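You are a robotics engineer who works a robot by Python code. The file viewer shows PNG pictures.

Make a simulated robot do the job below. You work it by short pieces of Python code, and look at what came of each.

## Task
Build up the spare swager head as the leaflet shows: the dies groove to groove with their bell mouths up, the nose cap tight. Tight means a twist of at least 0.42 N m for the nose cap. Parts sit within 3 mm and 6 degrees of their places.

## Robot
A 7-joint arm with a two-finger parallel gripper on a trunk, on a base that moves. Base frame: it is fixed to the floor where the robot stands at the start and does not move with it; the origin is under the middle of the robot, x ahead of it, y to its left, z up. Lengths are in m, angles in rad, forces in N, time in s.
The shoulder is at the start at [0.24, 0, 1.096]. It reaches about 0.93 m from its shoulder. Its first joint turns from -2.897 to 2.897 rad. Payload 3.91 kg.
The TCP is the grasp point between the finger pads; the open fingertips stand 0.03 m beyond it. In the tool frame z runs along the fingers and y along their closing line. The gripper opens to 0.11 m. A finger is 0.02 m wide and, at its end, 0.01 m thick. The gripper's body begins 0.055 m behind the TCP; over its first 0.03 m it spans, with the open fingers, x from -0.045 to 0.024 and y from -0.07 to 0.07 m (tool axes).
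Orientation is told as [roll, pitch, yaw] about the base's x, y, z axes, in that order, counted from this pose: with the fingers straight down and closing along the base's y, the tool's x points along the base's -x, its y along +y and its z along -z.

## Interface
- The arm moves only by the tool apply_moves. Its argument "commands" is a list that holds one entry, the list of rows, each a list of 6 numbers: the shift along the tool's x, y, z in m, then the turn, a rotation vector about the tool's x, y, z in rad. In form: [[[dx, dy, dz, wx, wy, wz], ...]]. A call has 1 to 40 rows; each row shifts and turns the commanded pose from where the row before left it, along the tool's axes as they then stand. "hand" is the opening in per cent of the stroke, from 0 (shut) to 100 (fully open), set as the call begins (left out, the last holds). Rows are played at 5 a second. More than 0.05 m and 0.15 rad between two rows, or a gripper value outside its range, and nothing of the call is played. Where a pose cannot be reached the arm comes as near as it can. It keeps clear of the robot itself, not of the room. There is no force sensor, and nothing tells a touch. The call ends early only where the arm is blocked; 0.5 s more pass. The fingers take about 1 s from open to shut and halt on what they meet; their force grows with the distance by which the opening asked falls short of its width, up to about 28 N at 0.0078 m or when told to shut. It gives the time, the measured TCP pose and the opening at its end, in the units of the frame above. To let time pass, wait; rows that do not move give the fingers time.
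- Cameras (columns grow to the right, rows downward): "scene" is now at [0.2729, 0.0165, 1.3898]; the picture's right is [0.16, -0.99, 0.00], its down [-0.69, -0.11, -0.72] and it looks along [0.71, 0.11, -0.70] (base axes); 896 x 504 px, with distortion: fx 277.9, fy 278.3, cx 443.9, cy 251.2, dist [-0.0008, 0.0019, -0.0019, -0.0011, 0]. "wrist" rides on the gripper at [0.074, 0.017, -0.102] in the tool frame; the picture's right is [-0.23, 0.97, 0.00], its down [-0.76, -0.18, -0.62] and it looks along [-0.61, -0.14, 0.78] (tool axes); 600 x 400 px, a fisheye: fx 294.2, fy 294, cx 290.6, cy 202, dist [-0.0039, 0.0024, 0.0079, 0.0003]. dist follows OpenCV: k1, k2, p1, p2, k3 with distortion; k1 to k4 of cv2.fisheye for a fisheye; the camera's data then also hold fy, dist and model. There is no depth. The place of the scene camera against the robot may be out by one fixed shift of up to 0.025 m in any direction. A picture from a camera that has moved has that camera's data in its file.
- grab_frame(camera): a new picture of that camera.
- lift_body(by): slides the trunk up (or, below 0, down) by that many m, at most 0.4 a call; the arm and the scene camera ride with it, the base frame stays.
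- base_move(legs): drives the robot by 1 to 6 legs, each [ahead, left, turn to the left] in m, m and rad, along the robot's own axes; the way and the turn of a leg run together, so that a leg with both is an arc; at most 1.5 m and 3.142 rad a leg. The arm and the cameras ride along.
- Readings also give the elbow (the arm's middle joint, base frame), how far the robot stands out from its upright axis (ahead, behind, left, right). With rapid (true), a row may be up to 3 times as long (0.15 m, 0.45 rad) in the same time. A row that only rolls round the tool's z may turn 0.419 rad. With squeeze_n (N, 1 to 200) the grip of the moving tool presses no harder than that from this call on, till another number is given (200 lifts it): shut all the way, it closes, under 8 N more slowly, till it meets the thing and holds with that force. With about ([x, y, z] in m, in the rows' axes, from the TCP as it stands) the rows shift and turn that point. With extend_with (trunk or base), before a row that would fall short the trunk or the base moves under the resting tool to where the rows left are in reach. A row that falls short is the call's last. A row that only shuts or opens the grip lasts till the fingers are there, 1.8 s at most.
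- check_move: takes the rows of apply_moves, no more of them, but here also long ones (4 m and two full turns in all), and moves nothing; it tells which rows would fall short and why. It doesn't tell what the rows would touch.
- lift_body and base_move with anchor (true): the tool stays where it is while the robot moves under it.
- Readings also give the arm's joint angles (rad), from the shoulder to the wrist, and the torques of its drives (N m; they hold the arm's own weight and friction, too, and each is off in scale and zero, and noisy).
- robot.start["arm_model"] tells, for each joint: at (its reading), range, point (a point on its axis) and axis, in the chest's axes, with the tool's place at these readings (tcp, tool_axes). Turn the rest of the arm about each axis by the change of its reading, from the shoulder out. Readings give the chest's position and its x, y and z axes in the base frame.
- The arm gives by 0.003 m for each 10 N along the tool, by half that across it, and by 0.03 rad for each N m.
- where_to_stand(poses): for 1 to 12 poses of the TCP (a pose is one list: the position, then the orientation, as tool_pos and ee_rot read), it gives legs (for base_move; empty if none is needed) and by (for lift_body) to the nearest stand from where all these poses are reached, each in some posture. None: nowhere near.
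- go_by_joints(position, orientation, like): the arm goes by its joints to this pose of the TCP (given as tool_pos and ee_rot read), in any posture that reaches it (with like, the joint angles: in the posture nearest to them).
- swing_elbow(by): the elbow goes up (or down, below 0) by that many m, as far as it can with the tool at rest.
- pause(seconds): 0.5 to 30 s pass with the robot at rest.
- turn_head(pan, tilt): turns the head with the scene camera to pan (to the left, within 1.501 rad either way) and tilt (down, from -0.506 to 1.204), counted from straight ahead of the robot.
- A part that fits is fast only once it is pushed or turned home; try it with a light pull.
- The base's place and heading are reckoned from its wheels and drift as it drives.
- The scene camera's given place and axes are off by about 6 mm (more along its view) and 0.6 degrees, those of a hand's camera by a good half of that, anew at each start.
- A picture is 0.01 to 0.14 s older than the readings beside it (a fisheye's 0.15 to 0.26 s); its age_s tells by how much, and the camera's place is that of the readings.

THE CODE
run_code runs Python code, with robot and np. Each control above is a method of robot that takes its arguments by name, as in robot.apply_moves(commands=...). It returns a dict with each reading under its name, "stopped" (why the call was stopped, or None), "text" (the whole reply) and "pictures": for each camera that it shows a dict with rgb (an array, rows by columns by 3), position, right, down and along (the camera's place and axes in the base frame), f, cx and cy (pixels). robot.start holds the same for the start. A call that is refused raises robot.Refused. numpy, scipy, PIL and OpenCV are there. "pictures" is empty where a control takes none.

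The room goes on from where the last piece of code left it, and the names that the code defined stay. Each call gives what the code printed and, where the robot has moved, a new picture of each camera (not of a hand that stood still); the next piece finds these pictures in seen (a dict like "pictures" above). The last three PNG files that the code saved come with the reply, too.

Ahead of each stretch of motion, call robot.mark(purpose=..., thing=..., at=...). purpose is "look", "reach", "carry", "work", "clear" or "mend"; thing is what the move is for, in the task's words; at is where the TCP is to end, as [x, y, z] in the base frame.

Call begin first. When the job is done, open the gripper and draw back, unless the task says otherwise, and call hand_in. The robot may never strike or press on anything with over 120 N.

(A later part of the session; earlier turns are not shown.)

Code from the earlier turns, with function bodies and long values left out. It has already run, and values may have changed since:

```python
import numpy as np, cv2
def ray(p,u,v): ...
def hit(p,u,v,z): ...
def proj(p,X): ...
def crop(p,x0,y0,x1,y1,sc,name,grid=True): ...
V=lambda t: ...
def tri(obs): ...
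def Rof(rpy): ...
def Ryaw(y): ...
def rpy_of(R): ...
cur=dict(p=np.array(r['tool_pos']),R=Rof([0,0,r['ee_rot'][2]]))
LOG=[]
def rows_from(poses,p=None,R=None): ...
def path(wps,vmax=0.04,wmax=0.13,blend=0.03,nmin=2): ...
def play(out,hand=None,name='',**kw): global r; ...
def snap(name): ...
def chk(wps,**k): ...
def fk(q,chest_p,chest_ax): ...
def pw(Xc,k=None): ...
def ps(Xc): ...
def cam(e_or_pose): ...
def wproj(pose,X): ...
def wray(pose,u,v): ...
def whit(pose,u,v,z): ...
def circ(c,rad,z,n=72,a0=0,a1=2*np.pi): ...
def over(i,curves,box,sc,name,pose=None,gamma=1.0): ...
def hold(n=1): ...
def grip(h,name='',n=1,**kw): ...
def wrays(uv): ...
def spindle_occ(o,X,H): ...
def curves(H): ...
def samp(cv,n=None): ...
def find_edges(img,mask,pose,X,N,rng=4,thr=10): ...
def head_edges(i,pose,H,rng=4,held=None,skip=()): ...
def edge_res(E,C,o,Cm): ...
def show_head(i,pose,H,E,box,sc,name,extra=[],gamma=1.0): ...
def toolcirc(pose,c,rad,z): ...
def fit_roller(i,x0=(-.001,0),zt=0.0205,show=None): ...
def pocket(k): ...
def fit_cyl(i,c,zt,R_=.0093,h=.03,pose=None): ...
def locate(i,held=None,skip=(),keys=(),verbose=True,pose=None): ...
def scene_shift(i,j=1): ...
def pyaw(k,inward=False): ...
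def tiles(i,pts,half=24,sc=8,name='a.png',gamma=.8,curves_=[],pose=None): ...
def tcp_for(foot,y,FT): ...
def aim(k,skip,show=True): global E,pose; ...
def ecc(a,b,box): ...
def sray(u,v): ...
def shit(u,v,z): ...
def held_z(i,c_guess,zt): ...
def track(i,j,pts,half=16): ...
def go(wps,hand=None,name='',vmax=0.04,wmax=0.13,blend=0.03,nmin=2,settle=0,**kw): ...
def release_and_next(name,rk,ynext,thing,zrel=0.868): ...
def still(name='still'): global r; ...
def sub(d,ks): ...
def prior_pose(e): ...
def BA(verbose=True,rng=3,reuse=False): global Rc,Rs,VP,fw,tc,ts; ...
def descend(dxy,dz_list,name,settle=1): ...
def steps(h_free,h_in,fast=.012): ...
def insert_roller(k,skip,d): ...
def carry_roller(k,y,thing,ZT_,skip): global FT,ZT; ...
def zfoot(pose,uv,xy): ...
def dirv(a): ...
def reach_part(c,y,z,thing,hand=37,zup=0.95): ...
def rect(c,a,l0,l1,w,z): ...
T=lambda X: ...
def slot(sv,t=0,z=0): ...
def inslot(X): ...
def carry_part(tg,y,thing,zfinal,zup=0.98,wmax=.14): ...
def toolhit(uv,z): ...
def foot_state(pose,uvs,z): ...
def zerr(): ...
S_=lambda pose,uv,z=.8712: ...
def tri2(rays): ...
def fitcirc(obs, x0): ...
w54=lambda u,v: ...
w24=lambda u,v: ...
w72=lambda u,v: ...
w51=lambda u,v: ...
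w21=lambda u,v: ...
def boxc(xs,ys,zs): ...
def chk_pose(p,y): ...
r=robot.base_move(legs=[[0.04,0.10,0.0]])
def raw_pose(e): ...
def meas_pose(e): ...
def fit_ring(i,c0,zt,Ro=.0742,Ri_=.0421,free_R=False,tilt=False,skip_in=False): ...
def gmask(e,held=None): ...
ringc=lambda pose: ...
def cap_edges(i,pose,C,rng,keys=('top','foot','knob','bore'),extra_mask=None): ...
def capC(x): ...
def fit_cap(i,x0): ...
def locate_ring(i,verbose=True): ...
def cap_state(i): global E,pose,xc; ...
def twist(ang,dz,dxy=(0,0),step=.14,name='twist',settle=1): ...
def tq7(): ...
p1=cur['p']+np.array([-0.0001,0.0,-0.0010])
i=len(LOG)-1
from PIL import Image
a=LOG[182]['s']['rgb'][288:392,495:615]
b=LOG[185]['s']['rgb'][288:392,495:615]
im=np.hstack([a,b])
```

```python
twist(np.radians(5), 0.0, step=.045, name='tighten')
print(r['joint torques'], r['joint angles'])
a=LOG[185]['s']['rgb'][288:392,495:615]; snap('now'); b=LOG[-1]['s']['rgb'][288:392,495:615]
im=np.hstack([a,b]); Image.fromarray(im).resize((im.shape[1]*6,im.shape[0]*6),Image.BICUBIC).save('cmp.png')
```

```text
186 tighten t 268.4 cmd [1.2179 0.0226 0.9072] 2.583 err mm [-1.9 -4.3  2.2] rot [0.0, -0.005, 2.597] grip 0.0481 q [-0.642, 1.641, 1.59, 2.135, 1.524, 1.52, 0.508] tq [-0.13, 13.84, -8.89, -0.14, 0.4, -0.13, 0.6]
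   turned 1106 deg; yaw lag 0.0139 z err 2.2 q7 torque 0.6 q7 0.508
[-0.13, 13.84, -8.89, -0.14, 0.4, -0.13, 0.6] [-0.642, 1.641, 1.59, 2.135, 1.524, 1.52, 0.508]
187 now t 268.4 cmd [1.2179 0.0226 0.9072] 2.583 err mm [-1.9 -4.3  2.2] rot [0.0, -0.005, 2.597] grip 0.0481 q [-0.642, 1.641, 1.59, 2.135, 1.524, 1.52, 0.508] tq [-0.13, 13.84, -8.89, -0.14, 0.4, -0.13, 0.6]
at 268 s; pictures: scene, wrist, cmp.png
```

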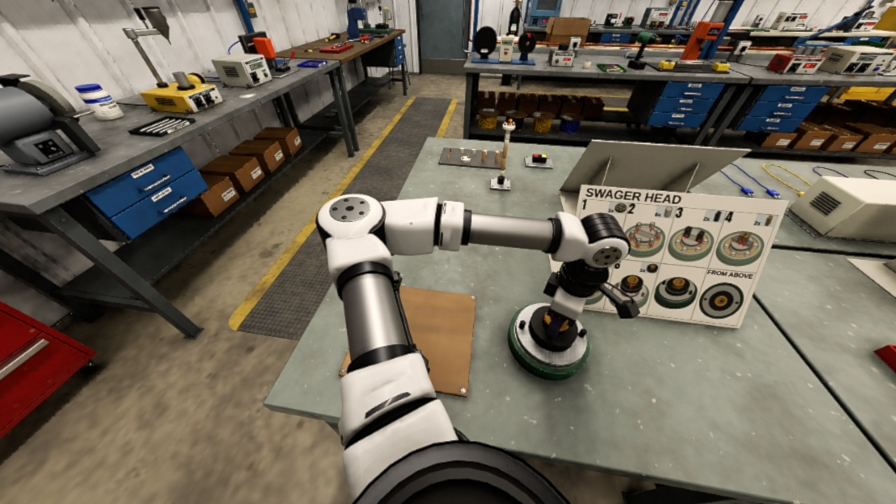

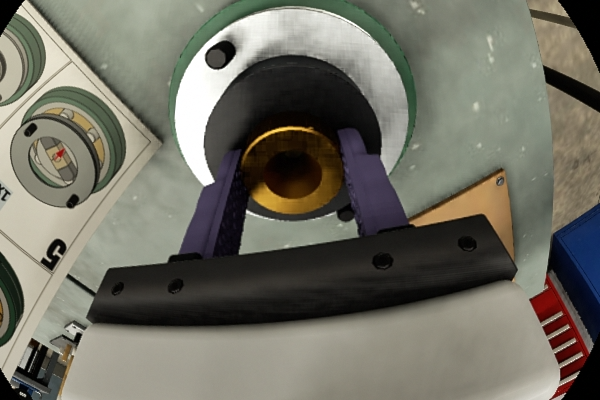

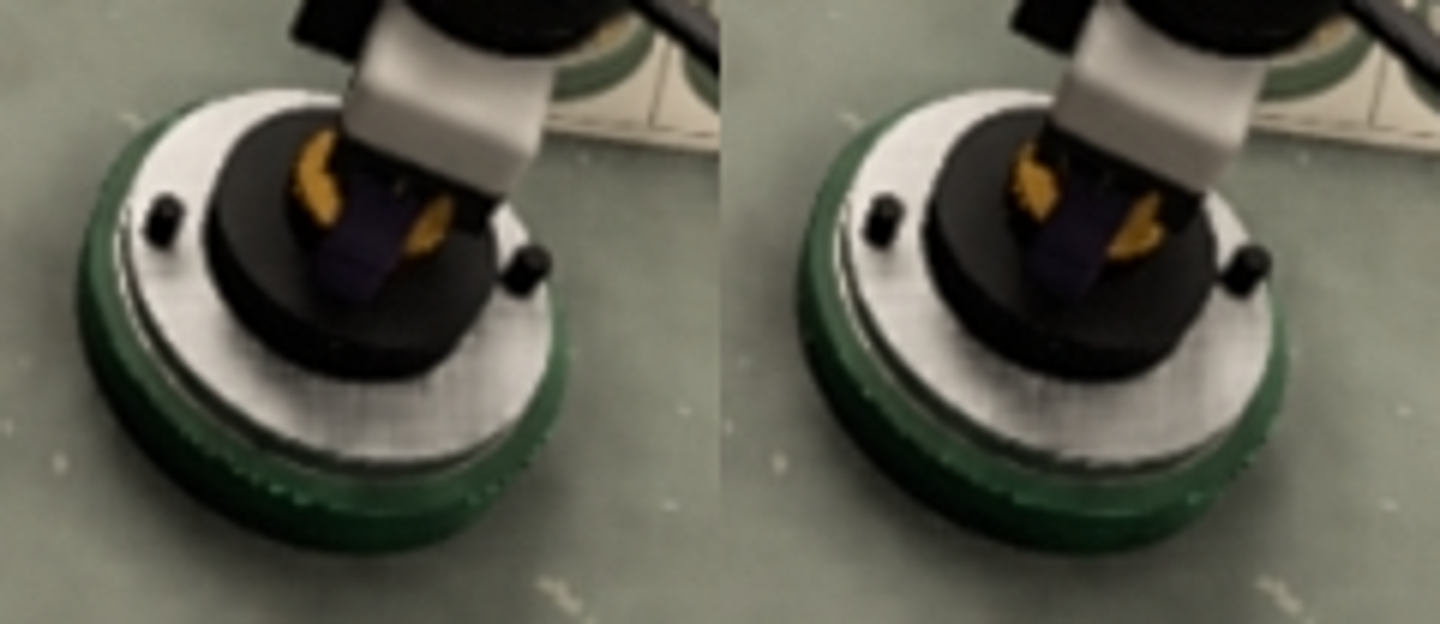

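```python
twist(np.radians(4), 0.0, step=.04, name='tighten')
print(r['joint torques'], r['joint angles'])
i=still('hold')
print(r['joint torques'], r['ee_rot'], cur['yaw'])
print(cap_state(i))
a=LOG[185]['s']['rgb'][288:392,495:615]; b=LOG[-1]['s']['rgb'][288:392,495:615]
im=np.hstack([a,b]); Image.fromarray(im).resize((im.shape[1]*6,im.shape[0]*6),Image.BICUBIC).save('cmp.png')
```

```text
188 tighten t 269.5 cmd [1.2179 0.0226 0.9072] 2.513 err mm [-2.  -4.3  2.3] rot [0.001, -0.003, 2.529] grip 0.0486 q [-0.642, 1.63, 1.578, 2.135, 1.525, 1.536, 0.576] tq [0.63, 14.32, -9.62, 0.19, 0.21, 0.01, 0.74]
   turned 1110 deg; yaw lag 0.0157 z err 2.3 q7 torque 0.74 q7 0.576
[0.63, 14.32, -9.62, 0.19, 0.21, 0.01, 0.74] [-0.642, 1.63, 1.578, 2.135, 1.525, 1.536, 0.576]
189 hold t 270.0 cmd [1.2179 0.0226 0.9072] 2.513 err mm [-2.  -4.3  2.3] rot [0.001, -0.003, 2.529] grip 0.0486 q [-0.642, 1.632, 1.578, 2.135, 1.525, 1.536, 0.576] tq [0.61, 15.19, -10.42, -0.07, 0.29, -0.01, 0.74]
[0.61, 15.19, -10.42, -0.07, 0.29, -0.01, 0.74] [0.001, -0.003, 2.529] 2.513274122871834
cap in tool [-1.02, -0.14, 13.14, -0.91, 4.47] {'top': 19, 'foot': 22, 'knob': 32, 'bore': 86} 0.12
ring fit [ 0.5  0.7  0.1 -0.7  0.3 -0. ] {'o': 40, 'w': 27} 0.24 true-cmd [-2.  -1.3  3. ]
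to spindle [ 0.21 -0.13] foot z 0.8496
(array([ 2.06786060e-04, -1.30188581e-04, -8.49575037e-01]), np.float64(0.8495750373709513))
at 270 s; pictures: scene, wrist, cmp.png
```

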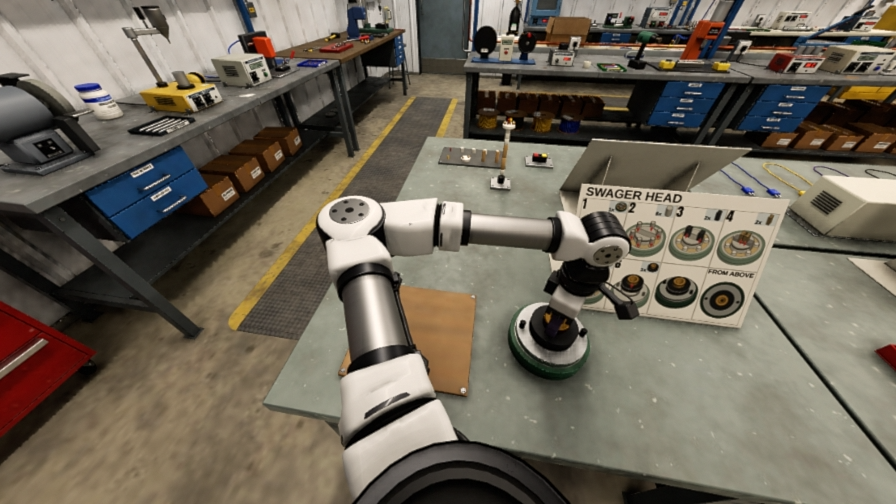

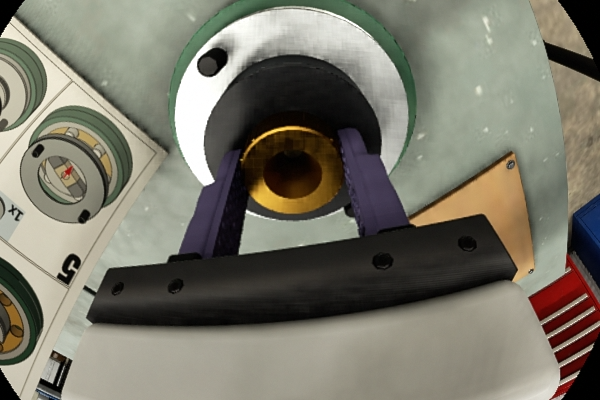

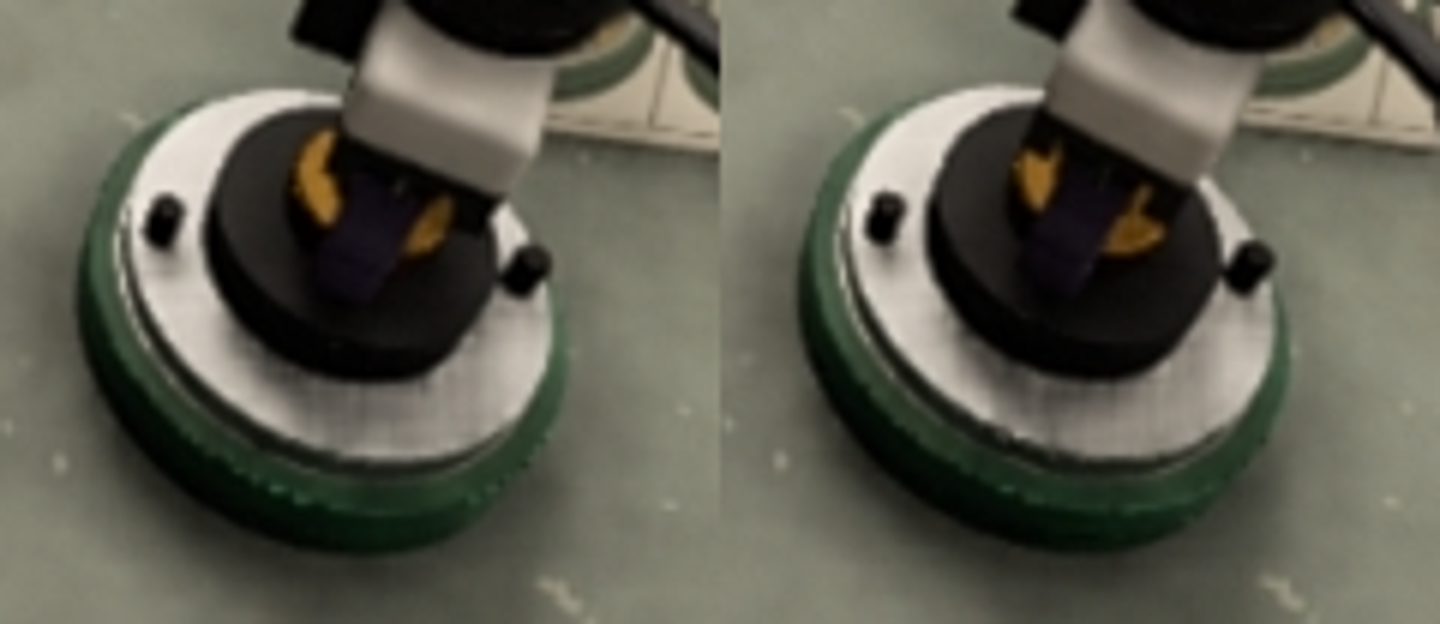

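```python
end=np.array([1.205,-0.05,1.03])
robot.mark(purpose="clear", thing="nose cap", at=end.tolist())
y0=cur['yaw']; p1=cur['p']+np.array([0,0,0.0010])
play(np.array([np.r_[p1,y0]]*2),80,'let go')
assert r['grip_width']>0.065
wps=[(np.r_[p1[:2],0.985],y0),(end,y0)]
print(chk(wps))
go(wps,name='draw back',vmax=0.03,blend=0.025,settle=1)
i=still('final')
crop(LOG[i]['s'],495,285,615,390,7,'final_head.png')
```

```text
190 let go t 271.6 cmd [1.2179 0.0226 0.9082] 2.513 err mm [-0.8 -2.6  3.5] rot [0.0, -0.002, 2.502] grip 0.0873 q [-0.642, 1.632, 1.574, 2.131, 1.522, 1.538, 0.606] tq [-0.19, 13.86, -8.41, -0.27, -0.06, 0.06, -0.02]
every row is in reach
191 draw back t 273.6 cmd [ 1.205 -0.05   1.03 ] 2.513 err mm [-2.9 -1.8  5.4] rot [0.002, 0.002, 2.504] grip 0.0873 q [-0.691, 1.806, 1.239, 2.26, 1.176, 1.667, 0.464] tq [-0.43, 11.61, -7.06, -2.48, -0.14, 0.02, -0.07]
192 final t 274.1 cmd [ 1.205 -0.05   1.03 ] 2.513 err mm [-3.2 -1.9  5. ] rot [0.006, 0.003, 2.502] grip 0.0873 q [-0.691, 1.805, 1.241, 2.26, 1.175, 1.667, 0.466] tq [0.0, 11.62, -7.2, -2.58, -0.03, 0.05, -0.07]
at 274 s; pictures: scene, wrist, final_head.png
```

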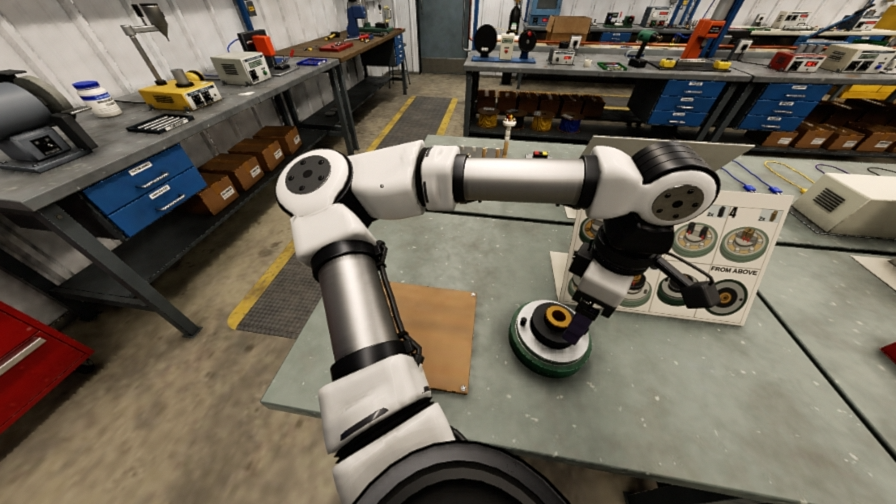

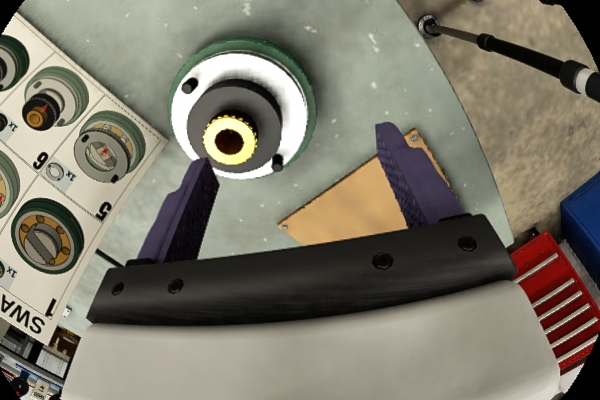

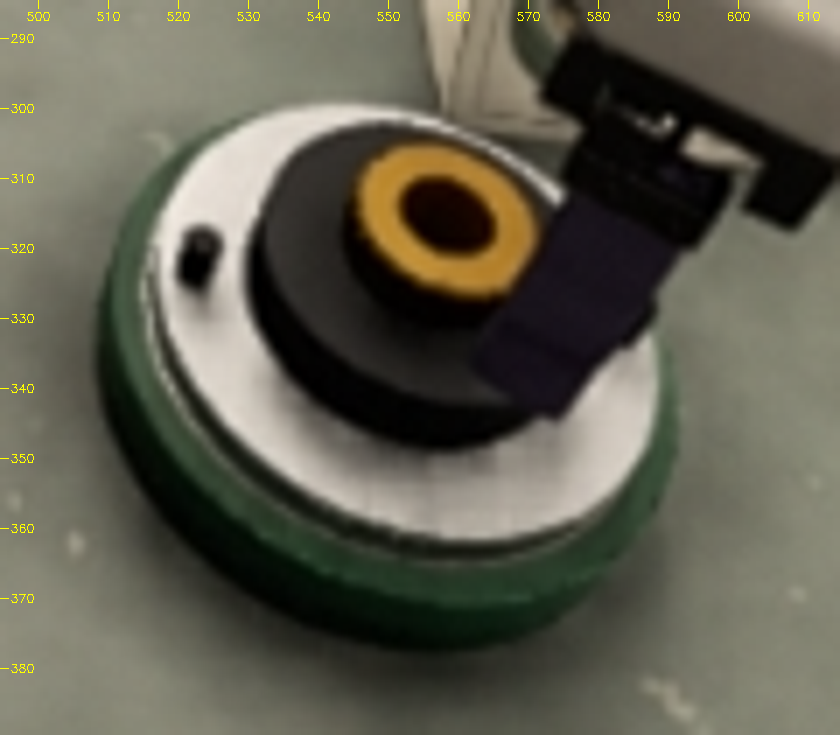

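```python
crop(LOG[-1]['w'],155,25,335,195,5,'final_wrist.png')
print(r['tool_pos'], r['grip_width'])
```

```text
[1.2018, -0.0519, 1.035] 0.0873
at 274 s; pictures: final_wrist.png
```

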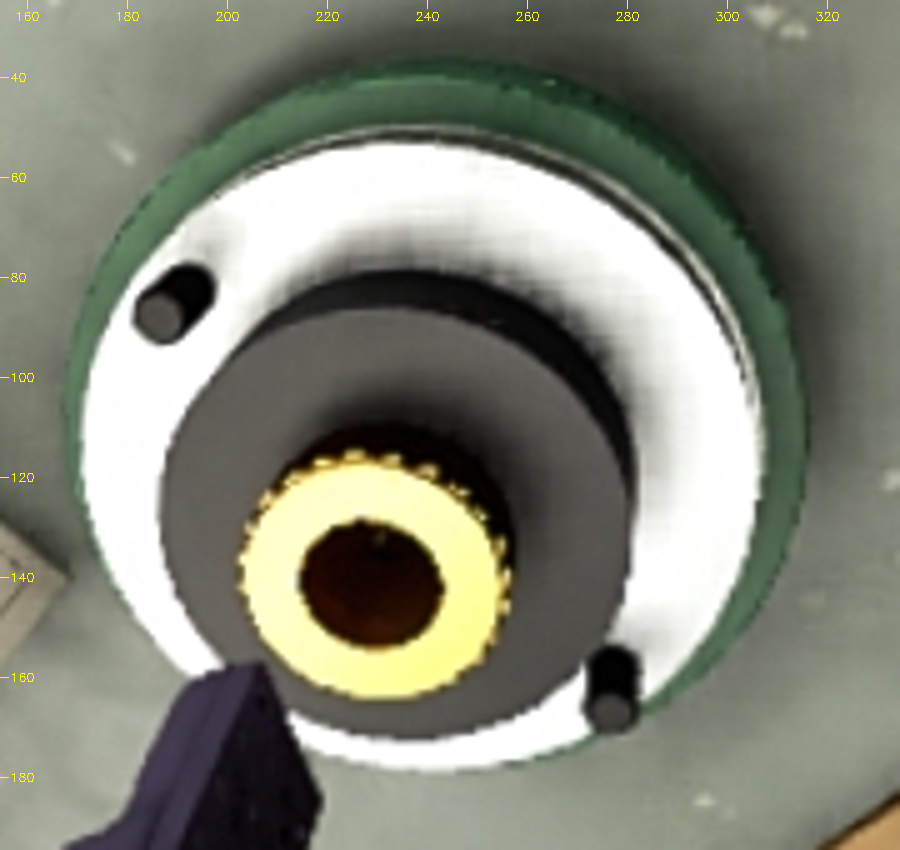

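Request:
hand_in()

```text
Handed in.
```

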